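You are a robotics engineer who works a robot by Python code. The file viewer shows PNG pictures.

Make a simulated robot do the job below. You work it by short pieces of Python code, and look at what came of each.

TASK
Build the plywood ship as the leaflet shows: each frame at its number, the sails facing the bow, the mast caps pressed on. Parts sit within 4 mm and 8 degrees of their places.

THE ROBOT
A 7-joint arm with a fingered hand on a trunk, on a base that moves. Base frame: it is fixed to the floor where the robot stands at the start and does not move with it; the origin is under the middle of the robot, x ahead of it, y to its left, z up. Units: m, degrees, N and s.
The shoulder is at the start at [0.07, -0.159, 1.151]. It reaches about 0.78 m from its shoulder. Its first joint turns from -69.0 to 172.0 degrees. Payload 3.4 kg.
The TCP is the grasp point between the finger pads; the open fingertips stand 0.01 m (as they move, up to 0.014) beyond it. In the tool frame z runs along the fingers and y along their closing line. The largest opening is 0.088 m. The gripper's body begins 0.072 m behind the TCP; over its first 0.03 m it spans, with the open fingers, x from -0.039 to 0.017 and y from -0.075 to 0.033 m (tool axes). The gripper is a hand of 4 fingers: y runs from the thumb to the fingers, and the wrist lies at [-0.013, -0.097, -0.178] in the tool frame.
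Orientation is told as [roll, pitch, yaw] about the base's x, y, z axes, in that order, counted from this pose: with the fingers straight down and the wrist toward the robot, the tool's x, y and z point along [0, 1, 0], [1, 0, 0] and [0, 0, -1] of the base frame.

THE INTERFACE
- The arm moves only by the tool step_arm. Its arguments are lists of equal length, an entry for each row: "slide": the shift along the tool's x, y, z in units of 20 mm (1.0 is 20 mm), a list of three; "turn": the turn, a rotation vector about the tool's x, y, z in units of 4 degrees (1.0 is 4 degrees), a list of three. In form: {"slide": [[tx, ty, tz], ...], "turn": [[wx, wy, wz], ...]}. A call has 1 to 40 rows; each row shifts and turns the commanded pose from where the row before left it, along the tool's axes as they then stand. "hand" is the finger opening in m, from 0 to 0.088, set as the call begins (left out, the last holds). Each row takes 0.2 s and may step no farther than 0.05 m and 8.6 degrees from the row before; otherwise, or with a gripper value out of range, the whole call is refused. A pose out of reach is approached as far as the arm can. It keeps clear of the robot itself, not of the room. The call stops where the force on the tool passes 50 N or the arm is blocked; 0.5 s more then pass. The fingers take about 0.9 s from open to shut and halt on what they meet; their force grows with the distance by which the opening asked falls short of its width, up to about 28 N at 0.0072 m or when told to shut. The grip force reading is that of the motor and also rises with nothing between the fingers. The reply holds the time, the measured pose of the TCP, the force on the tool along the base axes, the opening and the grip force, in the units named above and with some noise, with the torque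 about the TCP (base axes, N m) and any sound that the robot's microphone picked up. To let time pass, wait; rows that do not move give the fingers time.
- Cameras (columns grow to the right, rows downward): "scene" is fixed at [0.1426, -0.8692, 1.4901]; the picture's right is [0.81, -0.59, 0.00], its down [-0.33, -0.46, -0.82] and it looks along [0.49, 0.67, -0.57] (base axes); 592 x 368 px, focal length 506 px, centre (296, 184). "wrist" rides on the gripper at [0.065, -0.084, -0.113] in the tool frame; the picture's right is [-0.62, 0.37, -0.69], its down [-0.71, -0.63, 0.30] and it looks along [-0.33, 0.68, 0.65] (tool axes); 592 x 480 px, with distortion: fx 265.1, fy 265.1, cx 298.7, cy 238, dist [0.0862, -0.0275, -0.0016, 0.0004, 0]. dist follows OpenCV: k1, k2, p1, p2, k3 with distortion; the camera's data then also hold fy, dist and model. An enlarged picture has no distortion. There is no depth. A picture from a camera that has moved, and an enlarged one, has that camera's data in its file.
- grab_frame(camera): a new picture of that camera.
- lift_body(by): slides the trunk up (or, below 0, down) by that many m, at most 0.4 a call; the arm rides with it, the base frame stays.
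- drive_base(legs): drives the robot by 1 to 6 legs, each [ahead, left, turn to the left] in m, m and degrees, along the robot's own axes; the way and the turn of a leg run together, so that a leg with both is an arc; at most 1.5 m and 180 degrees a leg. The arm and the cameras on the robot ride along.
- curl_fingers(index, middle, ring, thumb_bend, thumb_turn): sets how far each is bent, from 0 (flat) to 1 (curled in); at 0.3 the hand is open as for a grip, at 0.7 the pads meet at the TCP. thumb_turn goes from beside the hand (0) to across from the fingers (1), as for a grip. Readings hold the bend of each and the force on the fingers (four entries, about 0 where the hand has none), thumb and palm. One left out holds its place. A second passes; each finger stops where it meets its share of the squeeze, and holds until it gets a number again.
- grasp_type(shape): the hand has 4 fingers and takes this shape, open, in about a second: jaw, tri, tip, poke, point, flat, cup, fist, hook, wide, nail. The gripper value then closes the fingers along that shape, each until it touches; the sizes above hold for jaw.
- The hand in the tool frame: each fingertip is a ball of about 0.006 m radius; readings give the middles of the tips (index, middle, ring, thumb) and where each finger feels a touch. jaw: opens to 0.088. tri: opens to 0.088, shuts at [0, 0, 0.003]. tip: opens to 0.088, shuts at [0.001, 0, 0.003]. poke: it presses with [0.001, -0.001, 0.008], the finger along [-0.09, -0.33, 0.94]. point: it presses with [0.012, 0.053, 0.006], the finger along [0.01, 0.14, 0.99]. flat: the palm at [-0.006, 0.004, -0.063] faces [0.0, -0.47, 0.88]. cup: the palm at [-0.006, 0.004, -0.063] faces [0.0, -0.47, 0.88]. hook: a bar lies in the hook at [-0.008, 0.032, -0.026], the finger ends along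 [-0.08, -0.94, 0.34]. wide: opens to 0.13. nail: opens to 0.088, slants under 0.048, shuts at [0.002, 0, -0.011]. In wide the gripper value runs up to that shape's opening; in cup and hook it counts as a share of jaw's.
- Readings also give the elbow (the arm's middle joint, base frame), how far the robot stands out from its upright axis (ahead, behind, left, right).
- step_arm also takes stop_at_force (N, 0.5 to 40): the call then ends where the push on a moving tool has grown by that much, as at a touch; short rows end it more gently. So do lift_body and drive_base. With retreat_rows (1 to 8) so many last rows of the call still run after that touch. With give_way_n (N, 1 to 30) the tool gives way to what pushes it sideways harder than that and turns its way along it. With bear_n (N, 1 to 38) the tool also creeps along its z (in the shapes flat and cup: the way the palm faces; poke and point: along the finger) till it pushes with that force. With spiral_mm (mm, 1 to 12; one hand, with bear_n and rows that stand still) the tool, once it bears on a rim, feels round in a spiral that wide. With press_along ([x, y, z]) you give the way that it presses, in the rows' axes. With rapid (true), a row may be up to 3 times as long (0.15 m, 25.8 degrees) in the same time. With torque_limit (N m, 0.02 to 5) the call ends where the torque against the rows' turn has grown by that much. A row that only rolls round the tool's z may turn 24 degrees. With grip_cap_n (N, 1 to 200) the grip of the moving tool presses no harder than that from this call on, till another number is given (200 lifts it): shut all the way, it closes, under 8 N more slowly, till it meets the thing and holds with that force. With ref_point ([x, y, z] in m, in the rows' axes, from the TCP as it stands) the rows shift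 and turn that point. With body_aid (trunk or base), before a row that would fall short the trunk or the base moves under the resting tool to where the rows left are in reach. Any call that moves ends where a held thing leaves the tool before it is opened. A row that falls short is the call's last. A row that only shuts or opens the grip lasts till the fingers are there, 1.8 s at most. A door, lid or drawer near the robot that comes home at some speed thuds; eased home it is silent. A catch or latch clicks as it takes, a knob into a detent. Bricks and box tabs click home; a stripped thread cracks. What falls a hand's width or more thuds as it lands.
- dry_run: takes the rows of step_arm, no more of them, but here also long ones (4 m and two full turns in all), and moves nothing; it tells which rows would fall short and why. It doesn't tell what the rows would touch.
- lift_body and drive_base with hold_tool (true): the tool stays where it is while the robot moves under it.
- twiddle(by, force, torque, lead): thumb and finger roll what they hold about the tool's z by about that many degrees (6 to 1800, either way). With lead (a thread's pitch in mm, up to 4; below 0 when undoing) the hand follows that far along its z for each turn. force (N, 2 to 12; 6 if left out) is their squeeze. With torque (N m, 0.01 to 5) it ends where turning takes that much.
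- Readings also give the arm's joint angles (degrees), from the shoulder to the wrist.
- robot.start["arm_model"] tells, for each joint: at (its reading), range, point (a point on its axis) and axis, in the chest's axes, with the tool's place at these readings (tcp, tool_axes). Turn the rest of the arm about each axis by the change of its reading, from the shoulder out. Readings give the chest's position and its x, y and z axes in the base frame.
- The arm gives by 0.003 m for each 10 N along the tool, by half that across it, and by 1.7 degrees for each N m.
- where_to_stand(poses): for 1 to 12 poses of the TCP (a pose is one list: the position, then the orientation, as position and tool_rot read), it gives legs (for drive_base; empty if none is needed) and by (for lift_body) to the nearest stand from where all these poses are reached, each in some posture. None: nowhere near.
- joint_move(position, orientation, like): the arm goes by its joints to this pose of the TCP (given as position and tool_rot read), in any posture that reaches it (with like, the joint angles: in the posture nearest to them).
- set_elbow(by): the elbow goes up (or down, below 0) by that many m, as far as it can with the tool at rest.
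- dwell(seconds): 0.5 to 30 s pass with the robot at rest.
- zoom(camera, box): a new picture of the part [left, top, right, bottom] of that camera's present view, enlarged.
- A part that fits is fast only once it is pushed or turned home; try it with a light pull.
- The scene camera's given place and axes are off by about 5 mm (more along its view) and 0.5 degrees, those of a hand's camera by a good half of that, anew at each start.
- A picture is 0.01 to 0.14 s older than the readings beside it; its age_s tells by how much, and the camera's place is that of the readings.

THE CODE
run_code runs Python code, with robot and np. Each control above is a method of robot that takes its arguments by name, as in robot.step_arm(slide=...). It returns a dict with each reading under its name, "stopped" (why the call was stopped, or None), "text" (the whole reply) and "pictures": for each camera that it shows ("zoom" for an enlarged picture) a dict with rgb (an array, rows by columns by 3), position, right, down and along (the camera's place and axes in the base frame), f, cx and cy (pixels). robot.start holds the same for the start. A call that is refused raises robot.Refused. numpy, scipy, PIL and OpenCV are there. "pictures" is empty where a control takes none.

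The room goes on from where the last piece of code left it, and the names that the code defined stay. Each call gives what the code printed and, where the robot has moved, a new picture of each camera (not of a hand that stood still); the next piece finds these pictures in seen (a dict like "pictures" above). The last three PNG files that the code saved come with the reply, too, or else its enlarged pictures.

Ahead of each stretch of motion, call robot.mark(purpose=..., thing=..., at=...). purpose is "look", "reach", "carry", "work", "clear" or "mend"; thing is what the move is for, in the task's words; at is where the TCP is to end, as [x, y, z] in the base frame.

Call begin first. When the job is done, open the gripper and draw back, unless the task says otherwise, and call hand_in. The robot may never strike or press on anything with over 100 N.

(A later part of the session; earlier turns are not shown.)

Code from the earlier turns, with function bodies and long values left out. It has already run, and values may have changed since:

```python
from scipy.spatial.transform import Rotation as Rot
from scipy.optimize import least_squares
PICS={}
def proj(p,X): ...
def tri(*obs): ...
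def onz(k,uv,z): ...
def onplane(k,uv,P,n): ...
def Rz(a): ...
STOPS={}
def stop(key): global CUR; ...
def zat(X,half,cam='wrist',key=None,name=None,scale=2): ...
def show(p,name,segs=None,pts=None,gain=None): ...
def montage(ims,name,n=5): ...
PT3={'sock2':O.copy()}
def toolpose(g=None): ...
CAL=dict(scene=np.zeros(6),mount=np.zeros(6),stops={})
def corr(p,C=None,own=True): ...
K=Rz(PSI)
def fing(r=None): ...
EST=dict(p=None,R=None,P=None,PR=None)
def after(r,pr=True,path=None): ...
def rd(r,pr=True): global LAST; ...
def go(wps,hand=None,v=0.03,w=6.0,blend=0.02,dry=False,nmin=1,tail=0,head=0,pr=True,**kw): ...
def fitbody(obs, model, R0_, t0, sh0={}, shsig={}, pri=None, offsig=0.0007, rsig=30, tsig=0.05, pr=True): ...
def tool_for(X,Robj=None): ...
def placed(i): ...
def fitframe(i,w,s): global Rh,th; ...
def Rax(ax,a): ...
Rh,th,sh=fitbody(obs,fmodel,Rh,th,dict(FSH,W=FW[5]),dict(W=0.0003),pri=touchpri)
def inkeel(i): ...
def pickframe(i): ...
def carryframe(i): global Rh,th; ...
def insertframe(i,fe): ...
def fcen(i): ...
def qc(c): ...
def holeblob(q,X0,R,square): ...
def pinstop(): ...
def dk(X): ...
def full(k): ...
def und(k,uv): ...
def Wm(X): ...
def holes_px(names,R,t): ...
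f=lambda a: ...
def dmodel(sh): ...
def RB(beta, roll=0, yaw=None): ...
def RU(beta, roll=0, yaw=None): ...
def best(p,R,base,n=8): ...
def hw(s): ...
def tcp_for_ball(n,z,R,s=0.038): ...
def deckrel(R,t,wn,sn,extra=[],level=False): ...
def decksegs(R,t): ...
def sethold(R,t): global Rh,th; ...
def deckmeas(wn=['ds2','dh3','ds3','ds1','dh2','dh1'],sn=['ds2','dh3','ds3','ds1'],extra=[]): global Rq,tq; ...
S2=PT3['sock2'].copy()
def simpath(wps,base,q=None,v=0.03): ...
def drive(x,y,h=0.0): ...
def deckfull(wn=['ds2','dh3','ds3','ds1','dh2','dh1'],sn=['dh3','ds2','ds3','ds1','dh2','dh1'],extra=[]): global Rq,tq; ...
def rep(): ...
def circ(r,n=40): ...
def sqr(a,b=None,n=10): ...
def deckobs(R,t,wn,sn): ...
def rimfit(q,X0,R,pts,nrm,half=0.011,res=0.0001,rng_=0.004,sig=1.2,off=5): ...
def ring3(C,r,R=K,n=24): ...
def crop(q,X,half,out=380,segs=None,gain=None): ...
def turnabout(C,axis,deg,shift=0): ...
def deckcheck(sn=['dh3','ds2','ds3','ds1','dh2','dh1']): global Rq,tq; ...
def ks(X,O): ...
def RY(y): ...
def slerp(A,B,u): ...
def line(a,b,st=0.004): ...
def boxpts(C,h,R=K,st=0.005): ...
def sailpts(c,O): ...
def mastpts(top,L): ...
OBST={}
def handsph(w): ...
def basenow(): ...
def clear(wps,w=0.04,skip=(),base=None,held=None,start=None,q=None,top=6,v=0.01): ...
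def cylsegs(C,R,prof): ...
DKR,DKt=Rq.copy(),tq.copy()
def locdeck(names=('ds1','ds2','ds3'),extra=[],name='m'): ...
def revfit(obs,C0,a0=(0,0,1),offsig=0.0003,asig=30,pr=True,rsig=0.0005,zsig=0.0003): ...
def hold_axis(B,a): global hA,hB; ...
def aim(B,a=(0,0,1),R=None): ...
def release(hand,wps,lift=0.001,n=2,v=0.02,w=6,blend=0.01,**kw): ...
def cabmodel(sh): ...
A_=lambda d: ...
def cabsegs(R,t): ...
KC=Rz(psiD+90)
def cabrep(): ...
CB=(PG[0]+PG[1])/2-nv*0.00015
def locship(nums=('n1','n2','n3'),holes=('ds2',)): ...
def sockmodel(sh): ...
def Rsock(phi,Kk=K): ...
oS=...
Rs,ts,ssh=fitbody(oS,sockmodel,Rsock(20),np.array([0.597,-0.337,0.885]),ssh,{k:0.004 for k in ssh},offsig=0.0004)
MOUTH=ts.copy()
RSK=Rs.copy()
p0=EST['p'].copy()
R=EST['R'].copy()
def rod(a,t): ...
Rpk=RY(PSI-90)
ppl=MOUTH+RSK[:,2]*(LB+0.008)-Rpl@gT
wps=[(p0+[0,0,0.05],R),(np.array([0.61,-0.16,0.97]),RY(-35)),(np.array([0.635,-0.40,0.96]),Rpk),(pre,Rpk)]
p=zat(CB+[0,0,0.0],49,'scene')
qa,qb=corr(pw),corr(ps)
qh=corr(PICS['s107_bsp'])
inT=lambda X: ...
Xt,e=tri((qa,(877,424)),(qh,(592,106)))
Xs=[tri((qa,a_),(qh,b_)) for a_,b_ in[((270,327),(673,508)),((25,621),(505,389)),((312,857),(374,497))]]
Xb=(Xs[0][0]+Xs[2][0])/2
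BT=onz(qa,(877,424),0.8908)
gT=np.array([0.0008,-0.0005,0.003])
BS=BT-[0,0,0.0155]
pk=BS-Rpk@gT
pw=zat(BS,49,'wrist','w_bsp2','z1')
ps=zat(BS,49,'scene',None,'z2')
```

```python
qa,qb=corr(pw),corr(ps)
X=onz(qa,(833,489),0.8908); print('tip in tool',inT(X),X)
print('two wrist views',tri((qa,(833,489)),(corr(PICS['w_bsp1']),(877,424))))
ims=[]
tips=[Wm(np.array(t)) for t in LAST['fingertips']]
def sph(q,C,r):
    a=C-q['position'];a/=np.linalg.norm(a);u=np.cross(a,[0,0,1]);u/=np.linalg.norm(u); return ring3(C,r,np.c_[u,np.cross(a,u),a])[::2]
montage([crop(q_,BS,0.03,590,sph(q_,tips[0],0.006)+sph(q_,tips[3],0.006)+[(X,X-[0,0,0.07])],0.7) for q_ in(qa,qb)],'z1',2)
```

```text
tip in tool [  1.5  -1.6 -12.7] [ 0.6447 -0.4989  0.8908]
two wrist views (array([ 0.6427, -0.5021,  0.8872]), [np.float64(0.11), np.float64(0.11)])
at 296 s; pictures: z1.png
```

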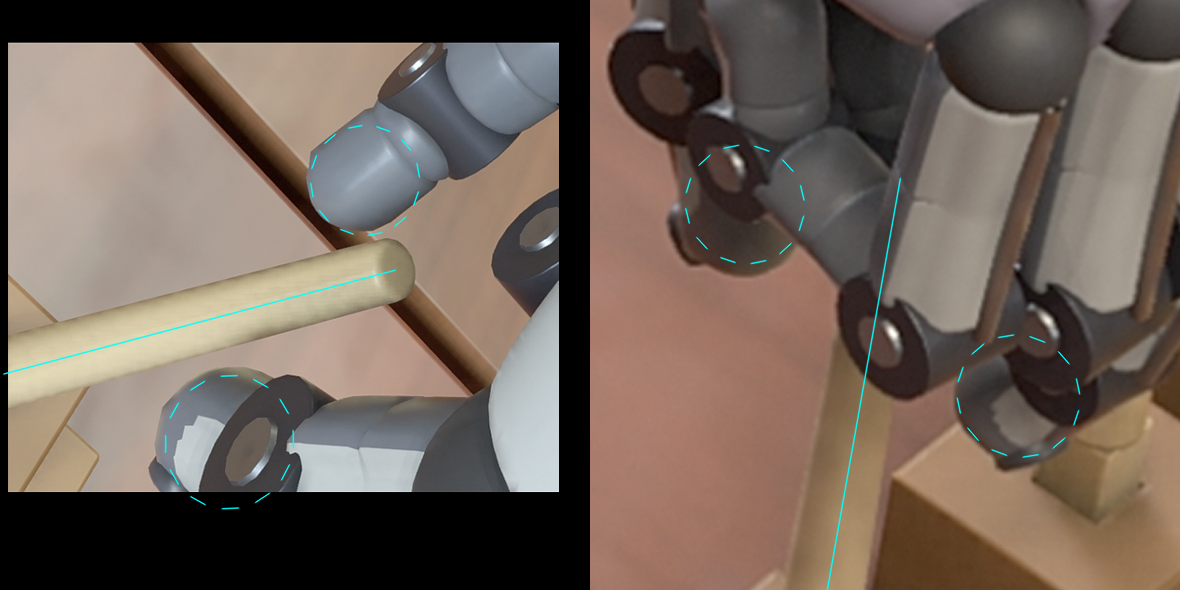

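```python
go([(EST['p']+EST['R']@[0.0005,-0.0005,0],None)],hand=0.0,grip_cap_n=6,tail=3); fing(); pinstop()
pw=zat(BS-[0,0,0.02],70,'wrist',None,'z1'); ps=zat(BS,49,'scene',None,'z2')
```

```text
t 297.9 stop:  | F [0.3, -0.6, 0.5] M [0.02, -0.02, -0.01] w 0.0 gf 6.8 ff [7.3, 0.0, 0.1, 0.0, 6.7, 0.0] q [132, 37, 7, 106, -98, -59, 139]
   extra {'mean force': [-0.09, -0.56, -0.12], 'touch': [[0.0026, 0.0, 0.0046], None, None, [0.0009, -0.0064, 0.0026]]}
    w112 est [ 0.6437 -0.5     0.8785] [ -0.04  -0.05 -84.29] inn [-0.7  0.   1.5]
   tips [[0.0024, 0.003, 0.0035], [-0.0073, -0.0032, -0.0455], [-0.0211, -0.0056, -0.0519], [0.0001, -0.0113, 0.0033]] ff [7.3, 0.0, 0.1, 0.0, 6.7, 0.0] {'touch': [[0.0026, 0.0, 0.0046], None, None, [0.0009, -0.0064, 0.0026]]}
at 298 s; pictures: scene, wrist, z1.png, z2.png
```

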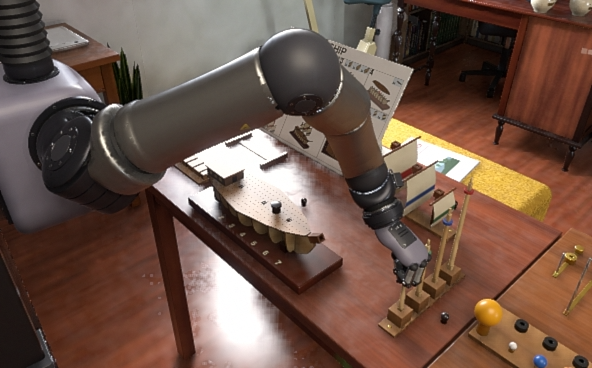

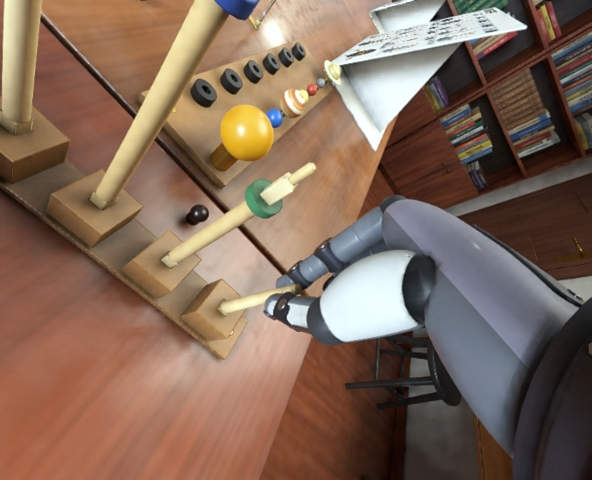

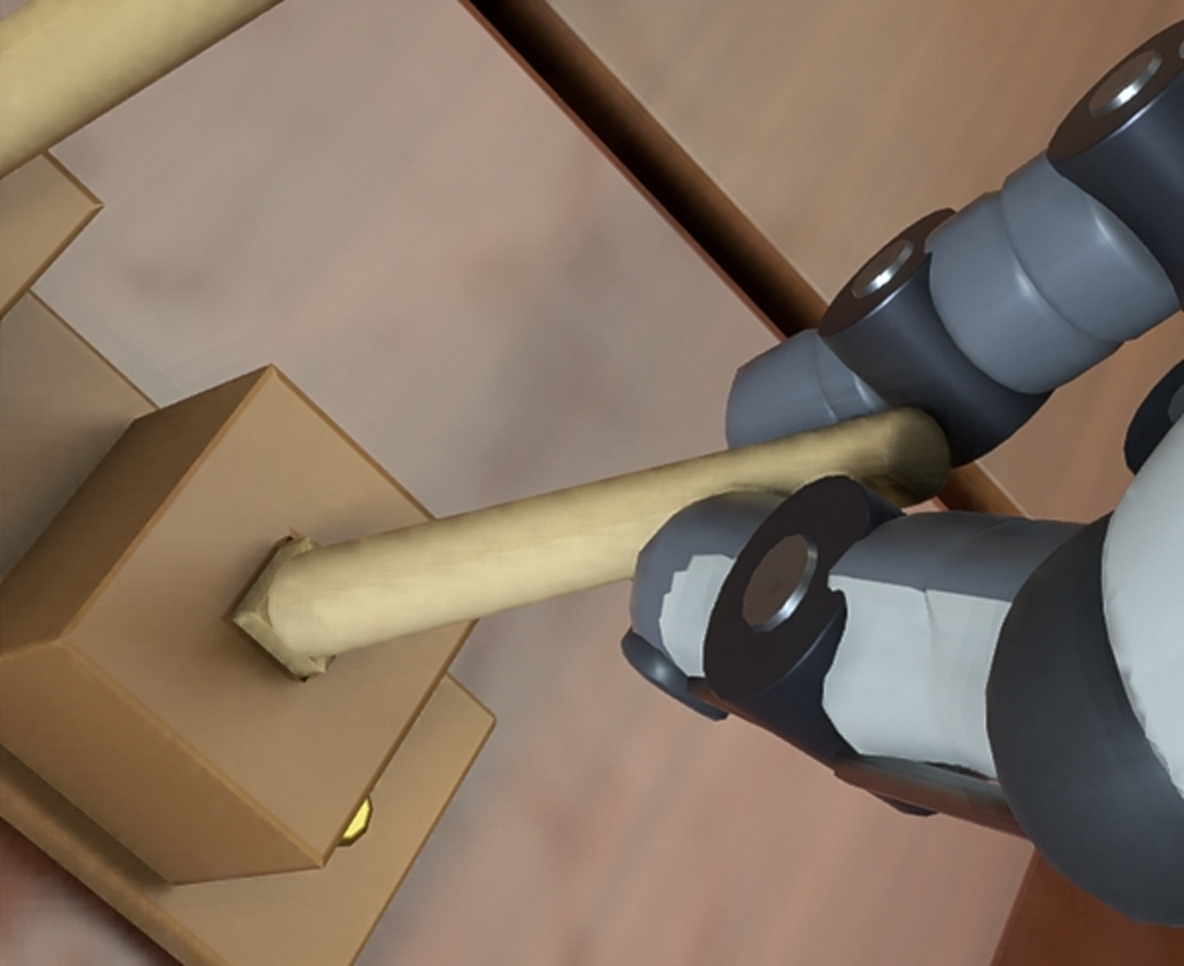

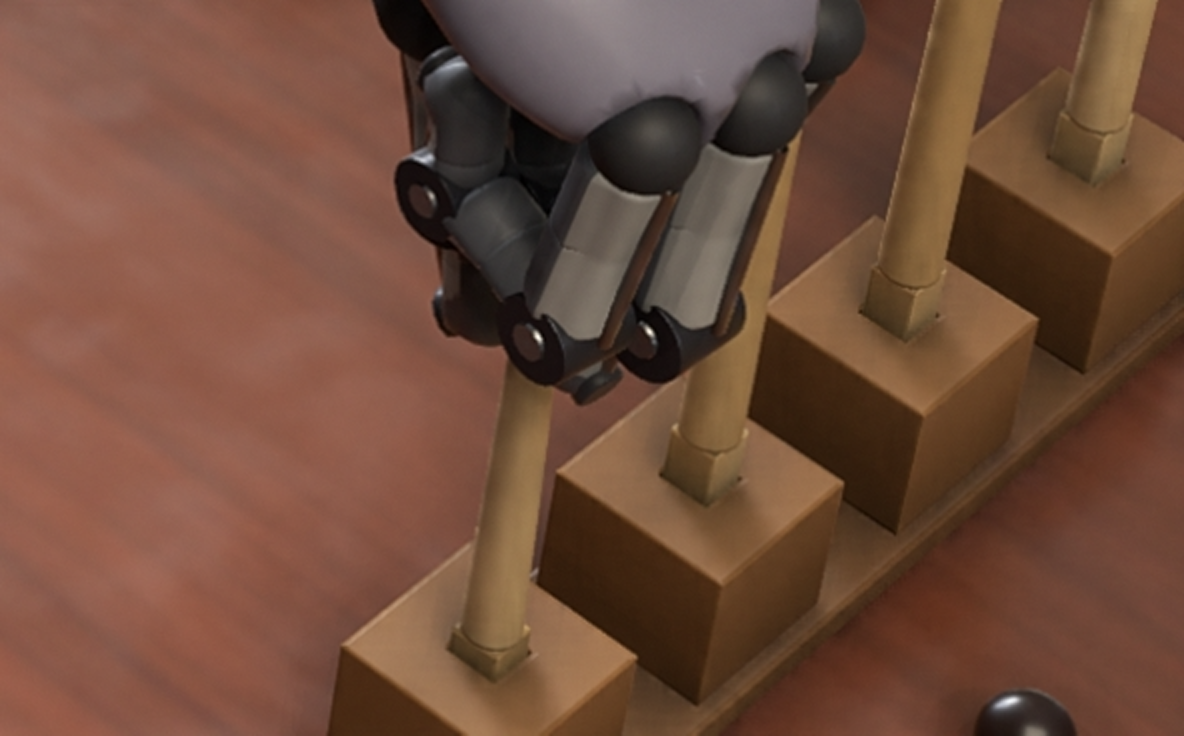

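```python
p0=EST['p'].copy(); dy=EST['R']@[0,0.002,0]
robot.mark(purpose='carry',thing='bowsprit',at=(ppl-RSK[:,2]*0.034).round(4).tolist())
go([(p0+dy+[0,0,0.004],None),(p0+dy+[0,0,0.045],None)],v=0.008,blend=0.002); fing(); pinstop()
Xf=Wm(np.array([0.001,-0.003,0.08]))
pw=zat(Xf,49,'wrist','w_bf','z1'); ps=zat(Xf+[0,0,0.03],49,'scene','s_bf','z2')
```

```text
t 300.0 stop:  | F [0.9, 0.4, -0.9] M [0.01, 0.02, -0.02] w 0.0 gf 5.9 ff [6.6, 0.0, 0.0, 0.0, 6.7, 0.0] q [140, 38, 7, 108, -94, -63, 133]
   extra {'touch': [[0.0029, 0.0005, 0.0038], None, None, [0.0005, -0.0068, 0.0029]]}
    w113 est [ 0.644  -0.502   0.9237] [ -0.03  -0.06 -84.27] inn [0.5 0.2 0.8]
   tips [[0.0014, 0.0045, 0.0036], [-0.0066, -0.0015, -0.0489], [-0.0207, -0.004, -0.0555], [0.0001, -0.0113, 0.0033]] ff [6.6, 0.0, 0.0, 0.0, 6.7, 0.0] {'touch': [[0.0029, 0.0005, 0.0038], None, None, [0.0005, -0.0068, 0.0029]]}
at 300 s; pictures: scene, wrist, z1.png, z2.png
```

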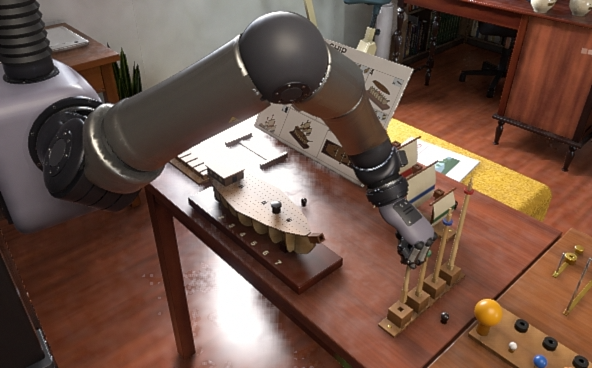

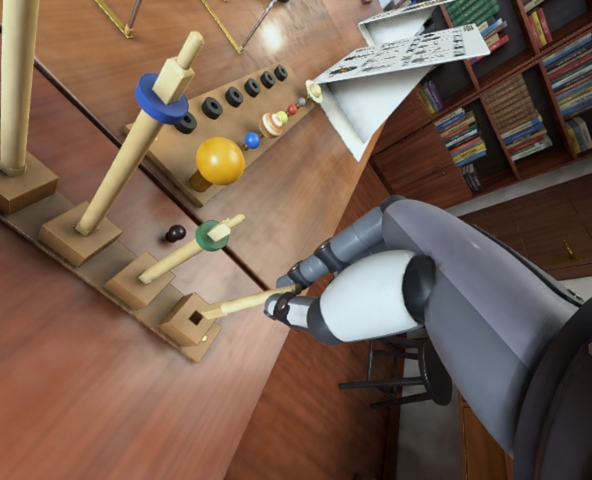

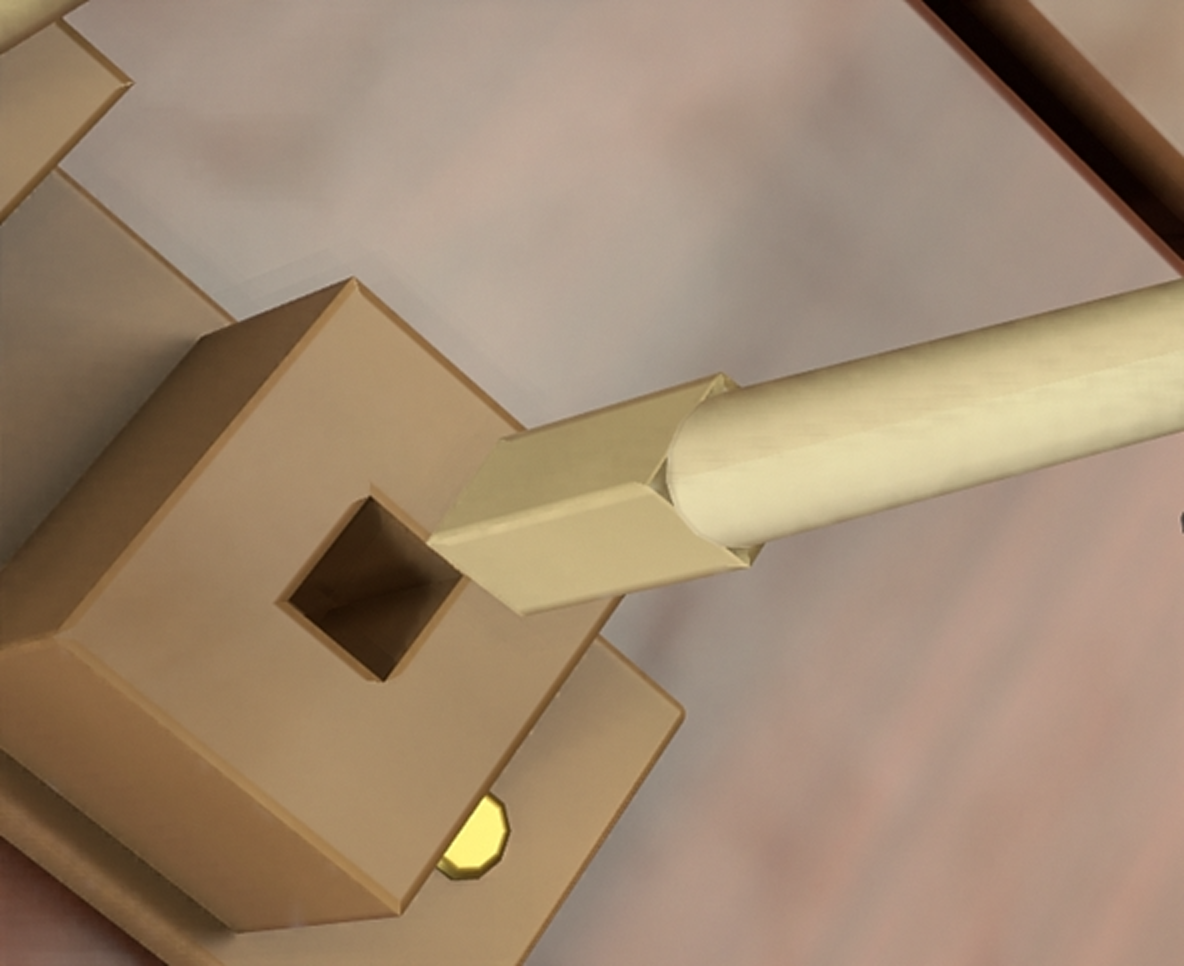

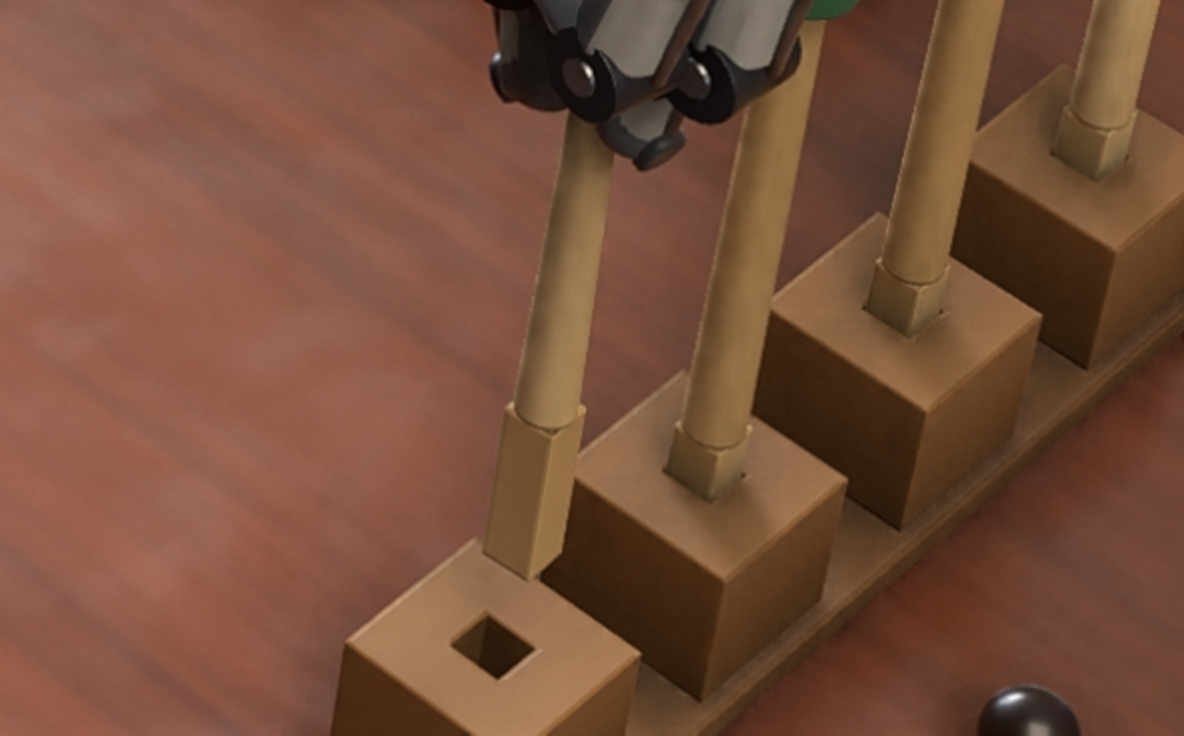

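```python
def footmodel(sh):
    a,L=sh['a'],sh['L']; M={}
    for nx,sx in(('n',-1),('f',1)):
        for ny,sy in(('b',-1),('s',1)): M['B'+nx+ny]=np.array([sx*a,sy*a,0]); M['T'+nx+ny]=np.array([sx*a,sy*a,L])
    return M
def footsegs(R,t,sh):
    M={k:R@v+t for k,v in footmodel(sh).items()}; o=['nb','ns','fs','fb']
    return [(M[l+o[i]],M[l+o[i-1]]) for l in'TB' for i in range(4)]+[(M['T'+k],M['B'+k]) for k in o]
def pinchpt():
    T=np.array(LAST['fingertips']); return Wm((T[0]+T[3])/2)
def onaxis(P,sig=0.0007): return lambda R,t,sh:(R.T@(P-t))[:2]/sig
qa,qb=corr(pw),corr(ps); fsh=dict(a=0.004,L=0.027)
oF=[(qa,False,A_(dict(Tfs=(645,484),Bfs=(428,541),Tfb=(722,374),Bfb=(502,439),Tns=(748,568),Bns=(522,615)))),
    (qb,True,A_(dict(Tnb=(552,434),Bnb=(529,578),Tns=(505,408),Bns=(484,550),Tfb=(586,408),Bfb=(562,553))))]
Rf,tf,fsh=fitbody(oF,footmodel,K,Wm(np.array([0.001,-0.003,0.091])),fsh,dict(a=0.001,L=0.003),pri=onaxis(pinchpt()),offsig=0.0005)
print(np.degrees(Rot.from_matrix(K.T@Rf).as_rotvec()).round(2),'pinch in foot frame',(1000*Rf.T@(pinchpt()-tf)).round(1)); sethold(Rf,tf)
montage([crop(q_,tf+[0,0,0.012],0.02,590,footsegs(Rf,tf,fsh)) for q_ in(qa,qb)]+[crop(q_,tf,0.008,590) for q_ in(qa,qb)],'z1',2)
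```

```text
fit t [ 645.25 -500.31  832.16] sd [0.16 0.22 0.47] drot [-1.04  0.17  1.6 ] sd [0.22 0.22 0.65] off [-0.   0.1  0. ] {'a': np.float64(3.94), 'L': np.float64(28.36)} rms 0.52 max 1.2
[-1.01  0.27  1.6 ] pinch in foot frame [-1.   0.3 88.1]
in hand th [ 1.4 -1.6 91.6] rv [179.03  -2.44   0.37]
at 300 s; pictures: z1.png
```

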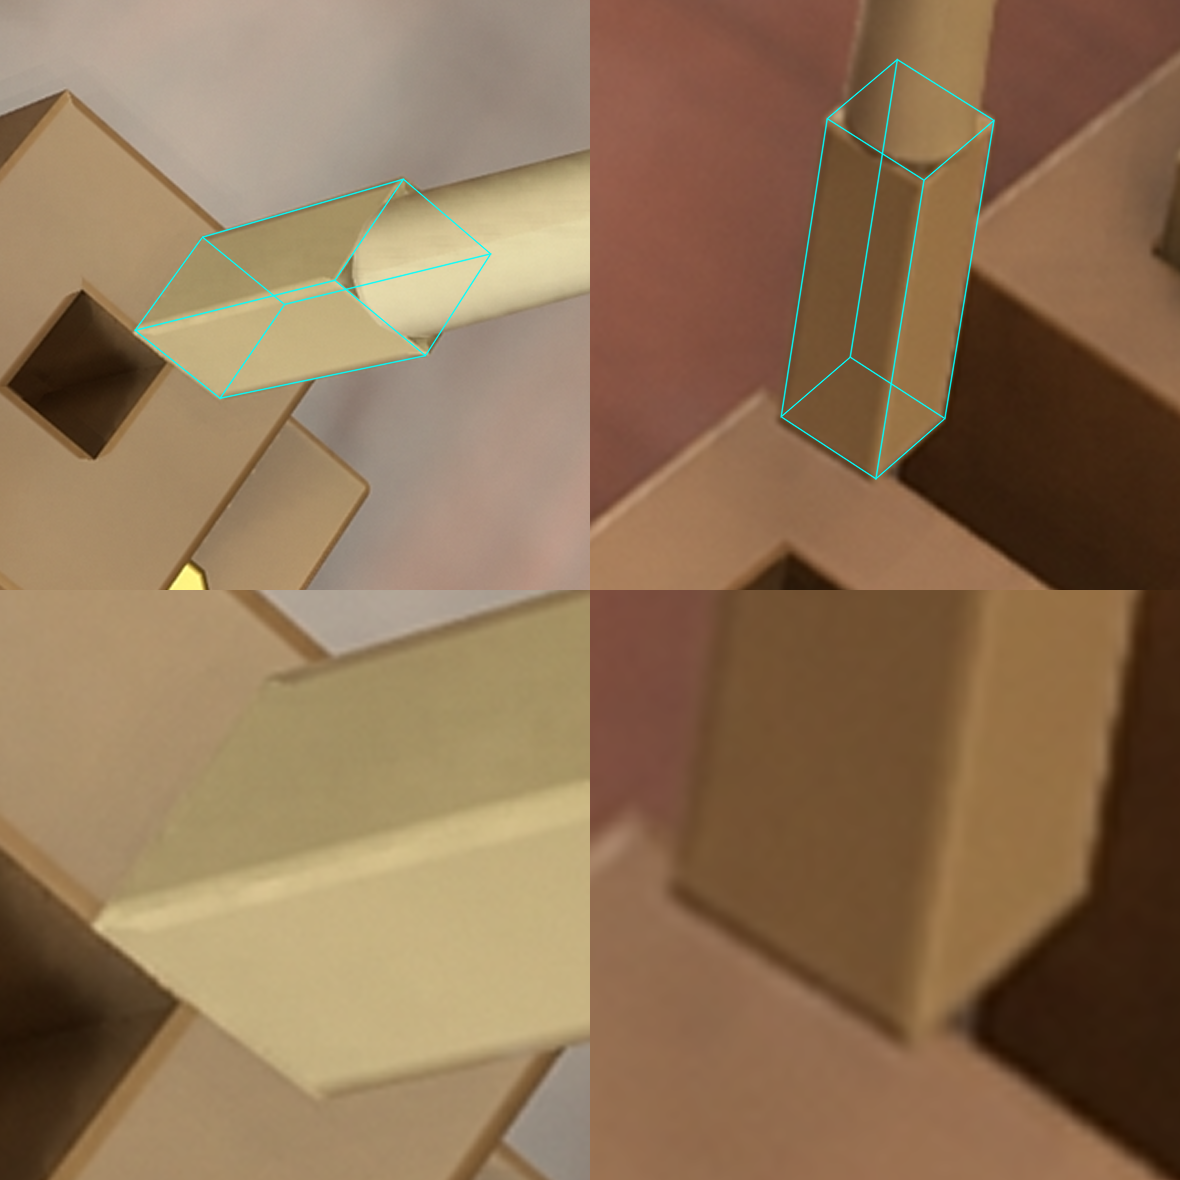

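```python
RSK=Rsock(32.2,Rz(5.58))
pH_,RH_=tool_for(MOUTH+RSK[:,2]*0.008,RSK); p0=EST['p'].copy(); R=EST['R'].copy()
w3=[(np.array([0.625,-0.47,0.945]),slerp(R,RH_,0.45)),(pH_+RSK[:,2]*0.015,RH_),(pH_,RH_)]
clear(w3,0.01,held=line(th,[0.001,-0.003,-0.012]),skip=['bsp','table']); del OBST['bsp']
go(w3,v=0.02,w=5,blend=0.012); fing(); pinstop()
pw=zat(MOUTH+RSK[:,2]*0.012,49,'wrist',None,'z1'); ps=zat(MOUTH+RSK[:,2]*0.03,49,'scene',None,'z2')
```

```text
ik err 0.0 margin 17 q [150.  66.   6.  99. -47. -63.  86.] | hull 5 (held 0.96), holder 19 (held 0.00), gmast 33 (ind 0.00), bmast 83 (thumbk 0.00), board 87 (held 0.96), rmast 98 (cam 0.00)
t 303.5 stop:  | F [0.5, -0.3, 0.6] M [-0.04, 0.0, -0.03] w 0.0 gf 6.3 ff [6.5, 0.1, 0.0, 0.0, 6.5, 0.0] q [148, 72, 13, 100, -53, -67, 90]
   extra {'touch': [[0.0023, 0.0005, 0.0036], None, None, [0.0011, -0.0052, 0.003]]}
    w114 est [ 0.6016 -0.4211  0.9362] [ -2.15  58.96 -87.25] inn [-0.7  1.  -0.9]
   tips [[0.0018, 0.0039, 0.0041], [-0.0066, -0.0015, -0.0489], [-0.021, -0.003, -0.0544], [-0.0001, -0.0104, 0.0036]] ff [6.5, 0.1, 0.0, 0.0, 6.5, 0.0] {'touch': [[0.0023, 0.0005, 0.0036], None, None, [0.0011, -0.0052, 0.003]]}
at 303 s; pictures: scene, wrist, z1.png, z2.png
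```

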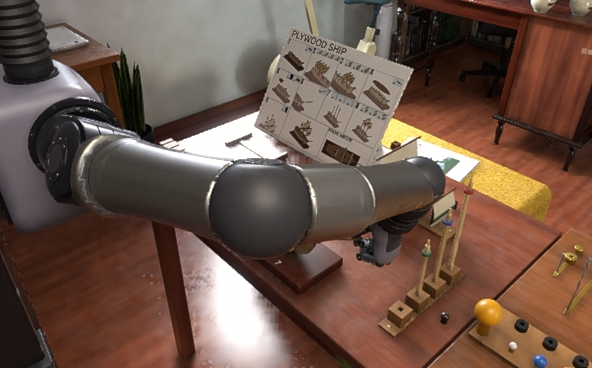

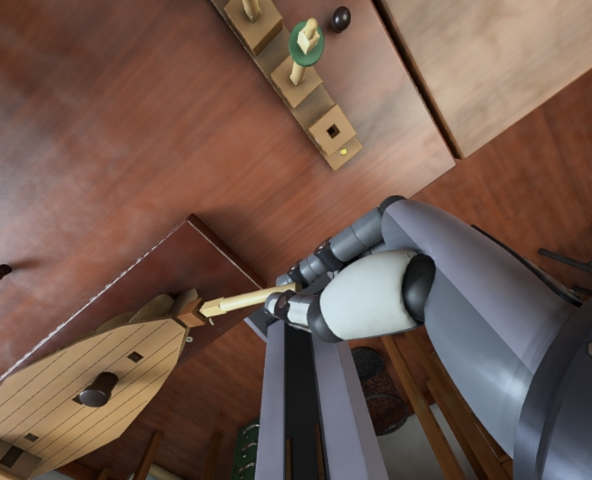

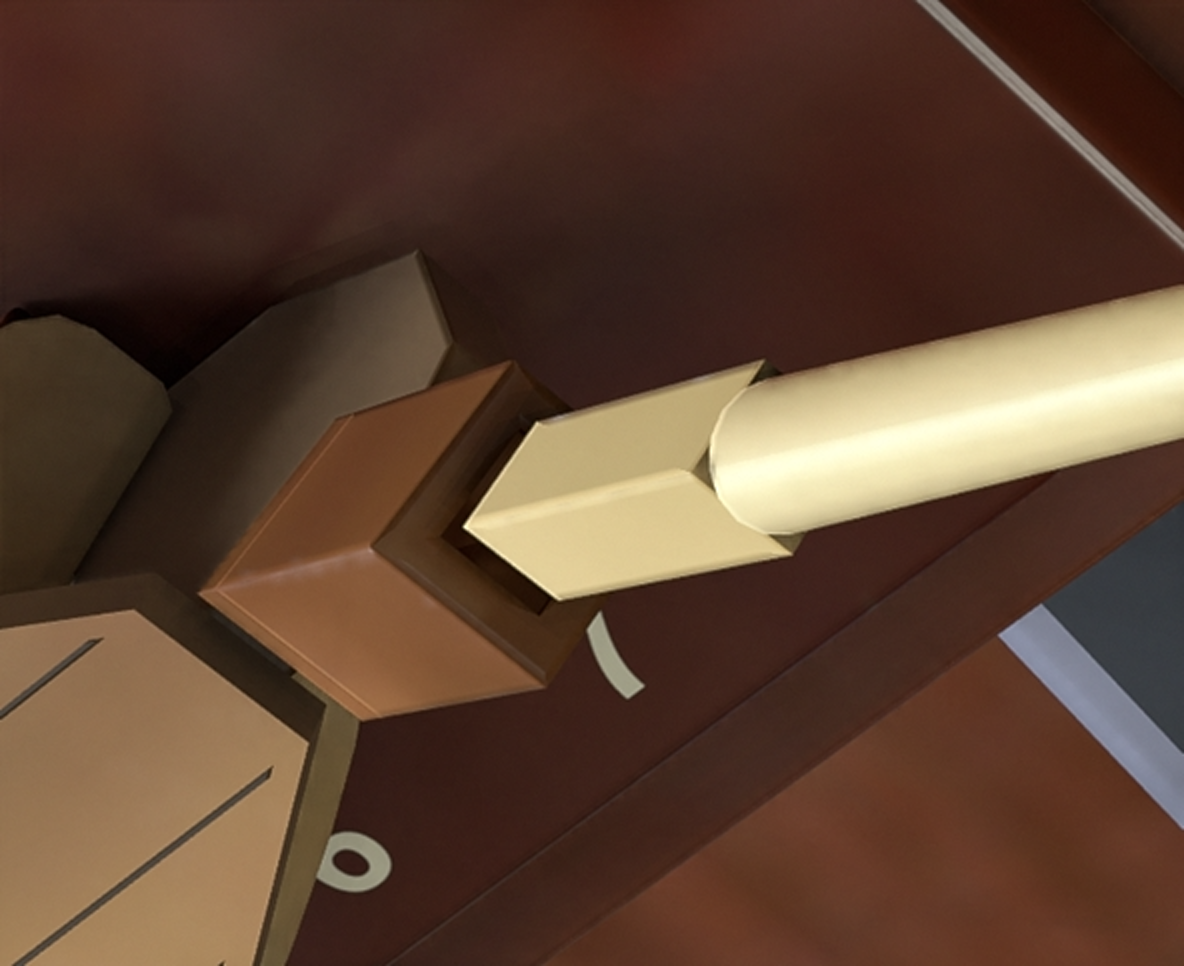

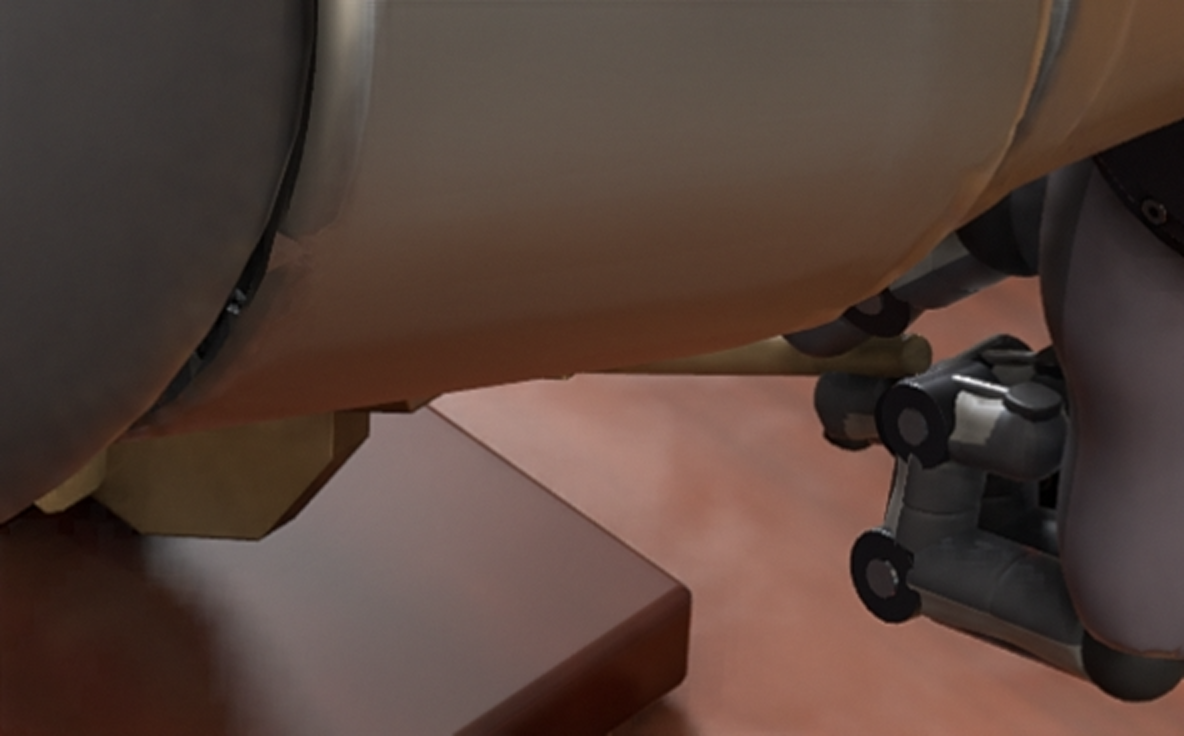

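```python
qb=corr(ps)
def jointfit(pw,socko,footo,scene_obs=[],extra=[],old=oS,pinch=(-0.001,0.0003,0.0881),Rs0=None,ts0=None,Rf0=None,tf0=None,psig=0.0007):
    q=corr(pw,own=False); g=STOPS[CUR]['cam']; p0_,R0t=toolpose(g); c=g['position']; SM=sockmodel(ssh); FM=footmodel(fsh); FM['tip']=np.array([0,0,0.1036])
    T=np.array(LAST['fingertips']); pin=(T[0]+T[3])/2 if PIN is None else PIN
    def un(x):
        D=Rot.from_rotvec(x[3:6]).as_matrix(); 
        return D,c+x[:3]+D@(p0_-c),D@R0t,Rot.from_rotvec(x[9:12]).as_matrix()@Rs0,ts0+x[6:9],Rot.from_rotvec(x[15:18]).as_matrix()@Rf0,tf0+x[12:15]
    def cam(q,x,D):
        qq=dict(q);qq['position']=q['position']+x[:3]
        for k in('right','down','along'): qq[k]=D@q[k]
        return qq
    def f(x):
        D,tp,tR,Rs_,ts_,Rf_,tf_=un(x); qq=cam(q,x,D); sg=q['scale']*q['f']*0.0007; out=[]
        out+=[(proj(qq,Rs_@SM[k]+ts_)-uv)/sg for k,uv in socko.items()]+[(proj(qq,Rf_@FM[k]+tf_)-uv)/sg for k,uv in footo.items()]
        for qs_,k,uv in scene_obs: out.append((proj(qs_,Rf_@FM[k]+tf_)-uv)/2.5)
        for n,p_,uv in extra: q2=cam(corr(p_,own=False),x,D); out.append((proj(q2,PT3[n])-uv)/(q2['scale']*q2['f']*0.001))
        for j,(qo,sc,d) in enumerate(old):
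            for k,uv in d.items(): out.append((proj(qo,Rs_@SM[k]+ts_+(0 if sc else x[18:21]))-uv)/(qo['scale']*max(0.9,qo['f']*(0.0003 if sc else 0.0008))))
        out+=[x[18:21]/0.0004,(tp-EST['p'])/psig,Rot.from_matrix(tR@EST['R'].T).as_rotvec()/np.radians(0.1),(Rf_.T@(tR@pin+tp-tf_)-pinch)/[0.0005,0.0005,0.0003],[((ts_-S2)@Rz(5.58)[:,0])/0.0003],(Rot.from_matrix(Rs_@RSK.T).as_rotvec())/np.radians([1,0.3,0.2])]
        return np.concatenate(out)
    s=least_squares(f,np.zeros(21),x_scale=0.001); D,tp,tR,Rs_,ts_,Rf_,tf_=un(s.x); Cv=np.linalg.inv(s.jac.T@s.jac); J=np.zeros((3,21));J[:,12:15]=Rs_.T;J[:,6:9]=-Rs_.T
    n=2*(len(socko)+len(footo)); print('hand d',((tp-EST['p'])*1000).round(2),'mouth',(ts_*1000).round(1),'res',s.fun[:n].std().round(2),np.abs(s.fun[:n]).max().round(1),s.fun[n:n+2*len(scene_obs)].round(1))
    print('foot in socket',(1000*Rs_.T@(tf_-ts_)).round(2),'sd',(1000*np.sqrt(np.diag(J@Cv@J.T))).round(2),'rot',np.degrees(Rot.from_matrix(Rs_.T@Rf_).as_rotvec()).round(2))
    CAL['stops'][CUR]=s.x[:6]; EST.update(p=tp,R=tR,P=np.eye(3)*0.0003**2,PR=0.05**2); STOPS[CUR].update(p=tp.copy(),R=tR.copy())
    return Rs_,ts_,Rf_,tf_
PIN=np.array([0.00075,-0.0034,0.00345])
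ex=[]
for n in('ds3',):
    p_=zat(PT3['k'+n],49); q_=corr(p_); C,sc,out=rimfit(q_,PT3['k'+n],DKR,*sqr(0.0051)); ex.append(('k'+n,p_,proj(q_,C))); print(n,sc,ks(C,PT3['k'+n]))
so=A_(dict(Otf=(373,548),Obf=(513,361),Otn=(545,686),Rtf=(201,595),Rbf=(337,417),Rtn=(362,720),Htf=(443,536),Htn=(540,614)))
fo=A_(dict(Tfs=(688,470),Bfs=(463,527),Tfb=(765,360),Bfb=(540,422),Tns=(793,553),Bns=(557,600)))
Rs,ts,Rf,tf=jointfit(pw,so,fo,[(qb,'Tnb',np.array([570.,378])),(qb,'tip',np.array([917.,353]))],ex,Rs0=RSK,ts0=MOUTH,Rf0=EST['R']@Rh,tf0=Wm(th))
def socksegs(R,t):
    M={k:R@v+t for k,v in sockmodel(ssh).items()}; o=['tn','tf','bf','bn']; return [(M[l+o[i]],M[l+o[i-1]]) for l in'OHR' for i in range(4)]
montage([crop(corr(pw),ts,0.02,900,socksegs(Rs,ts)+footsegs(Rf,tf,fsh),0.6)],'z1',1)
```

```text
ds3 7.115993929056498 [ 1.1 -2.9  0. ]
hand d [-0.83  1.25  0.59] mouth [ 595.5 -336.2  886. ] res 0.72 1.4 [-0.6 -0.7  1.  -0.3]
foot in socket [1.51 1.06 6.45] sd [0.14 0.15 0.32] rot [ 0.51 -1.45  0.9 ]
at 303 s; pictures: z1.png
```

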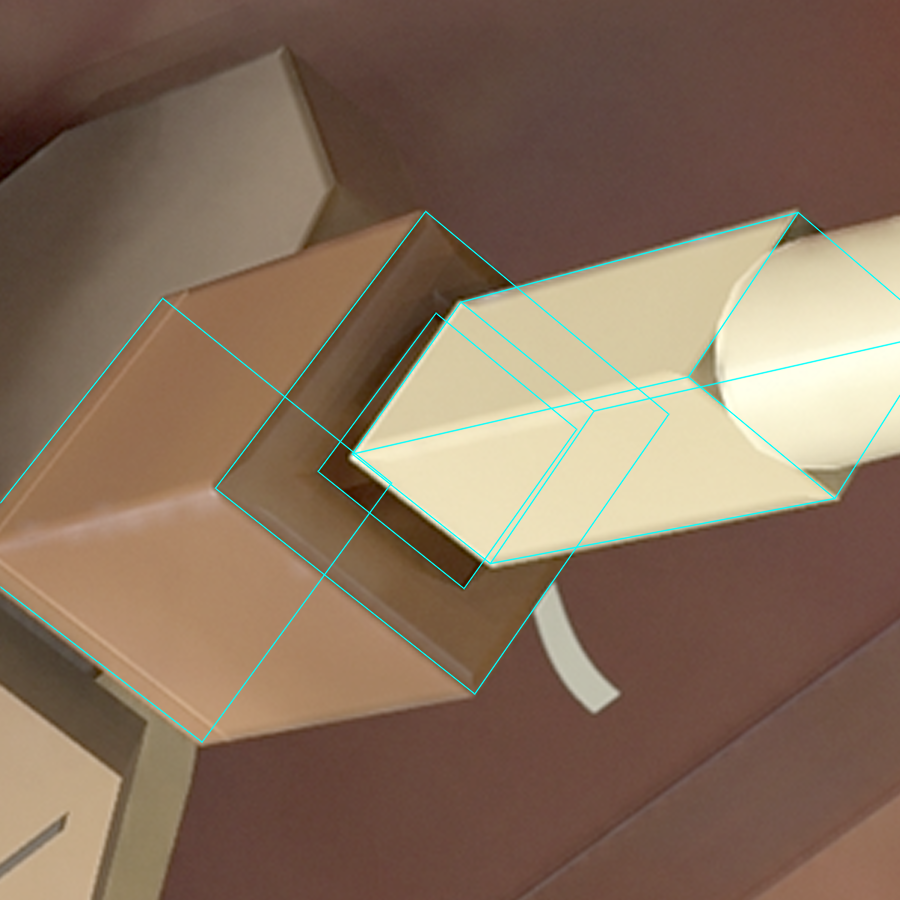

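```python
MOUTH=ts.copy(); RSK=Rs.copy(); sethold(Rf,tf)
go([(EST['p']+(MOUTH+RSK[:,2]*0.003-tf),None)],v=0.0015); fing(); pinstop()
pw=zat(MOUTH+RSK[:,2]*0.012,49,'wrist',None,'z1'); ps=zat(MOUTH+RSK[:,2]*0.03,49,'scene',None,'z2')
```

```text
in hand th [ 3.9 -0.8 91.5] rv [179.13  -3.6   -1.8 ]
t 304.8 stop:  | F [-0.1, -0.3, 1.2] M [-0.03, 0.0, -0.01] w 0.0 gf 6.0 ff [6.4, 0.1, 0.1, 0.0, 6.5, 0.0] q [148, 72, 12, 100, -53, -66, 90]
   extra {'touch': [[0.0024, 0.0002, 0.0042], None, None, [0.0014, -0.0047, 0.0023]]}
    w115 est [ 0.5991 -0.4179  0.9339] [ -2.05  59.1  -87.15] inn [ 0.7 -1.2 -0.9]
   tips [[0.0016, 0.0047, 0.004], [-0.0066, -0.0015, -0.0489], [-0.021, -0.003, -0.0544], [0.001, -0.0102, 0.0024]] ff [6.4, 0.1, 0.1, 0.0, 6.5, 0.0] {'touch': [[0.0024, 0.0002, 0.0042], None, None, [0.0014, -0.0047, 0.0023]]}
at 305 s; pictures: scene, wrist, z1.png, z2.png
```

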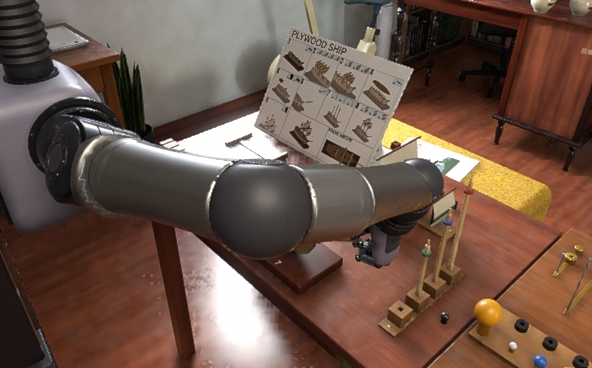

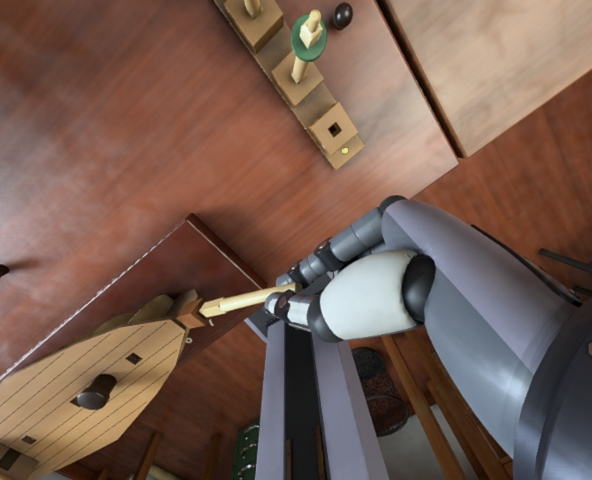

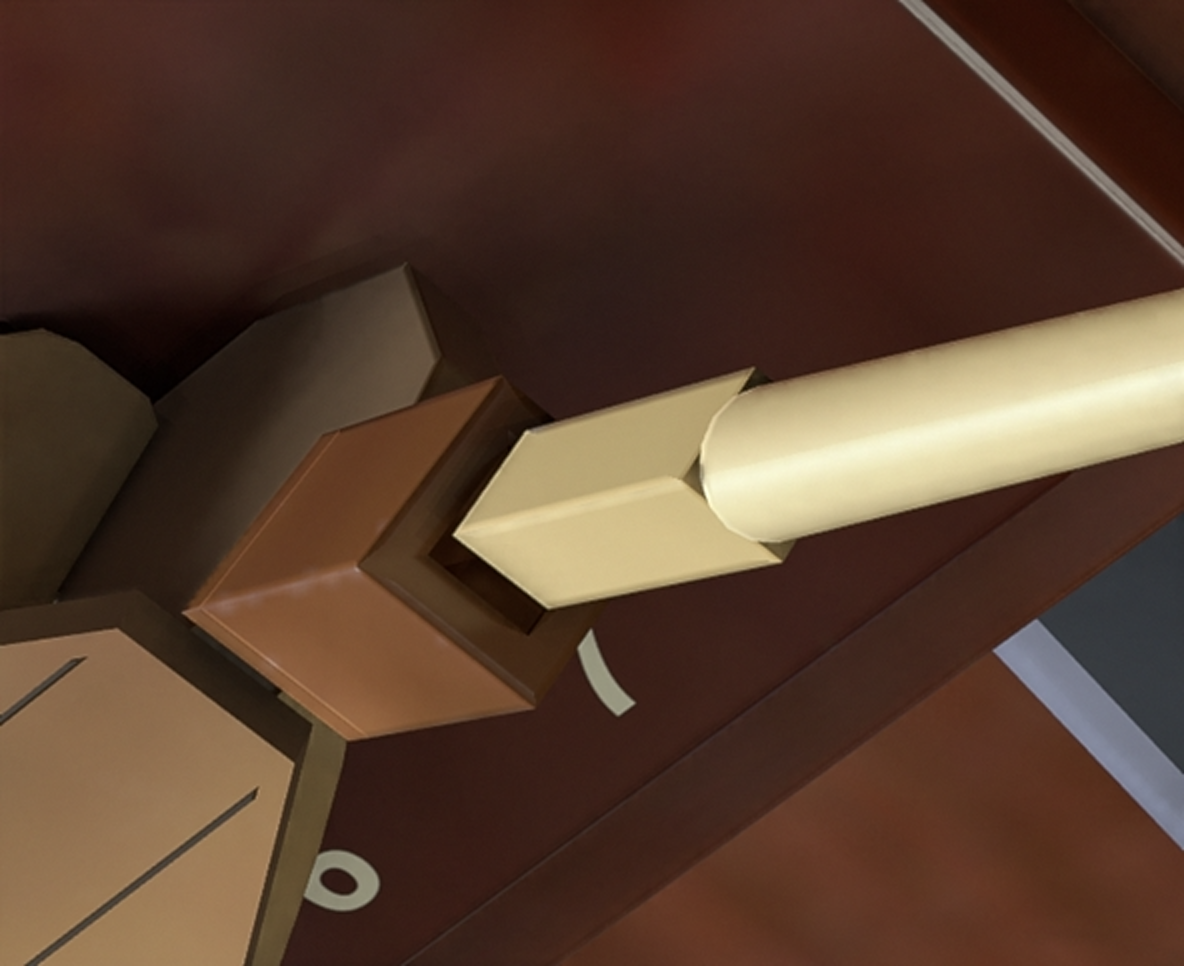

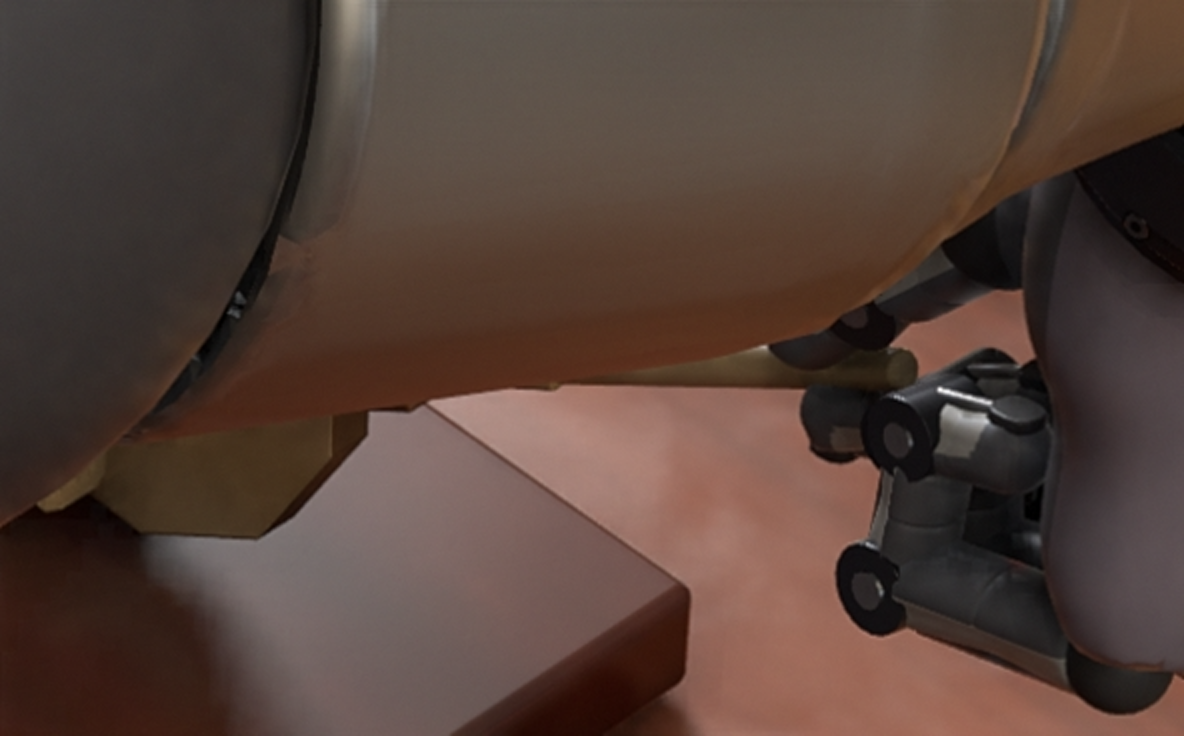

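```python
qb=corr(ps); oS.append((corr(PICS['w56_bow']),False,{})) 
def dsx(names=('ds3',)):
    ex=[]
    for n in names:
        p_=zat(PT3['k'+n],49); q_=corr(p_); C,sc,out=rimfit(q_,PT3['k'+n],DKR,*sqr(0.0051)); ex.append(('k'+n,p_,proj(q_,C))); print(n,round(sc,1),ks(C,PT3['k'+n]))
    return ex
so=A_(dict(Otf=(359,566),Obf=(501,376),Otn=(534,708),Rtf=(185,614),Rbf=(323,434),Rtn=(348,741),Htf=(429,555),Htn=(529,634)))
fo=A_(dict(Tfs=(678,477),Bfs=(453,534),Tfb=(755,367),Bfb=(528,431),Tns=(783,561),Bns=(547,609)))
Rs,ts,Rf,tf=jointfit(pw,so,fo,[(qb,'Tnb',np.array([554.,391])),(qb,'tip',np.array([901.,367]))],dsx(),Rs0=RSK,ts0=MOUTH,Rf0=EST['R']@Rh,tf0=Wm(th))
```

```text
ds3 6.9 [-0.8  0.7 -0. ]
hand d [ 0.48 -0.23 -0.7 ] mouth [ 595.4 -336.2  886. ] res 0.67 1.5 [-0.3 -1.   0.6  0.1]
foot in socket [ 0.78 -0.71  2.99] sd [0.14 0.15 0.32] rot [ 0.66 -1.48  0.9 ]
at 305 s; pictures: 974_zoom.png
```

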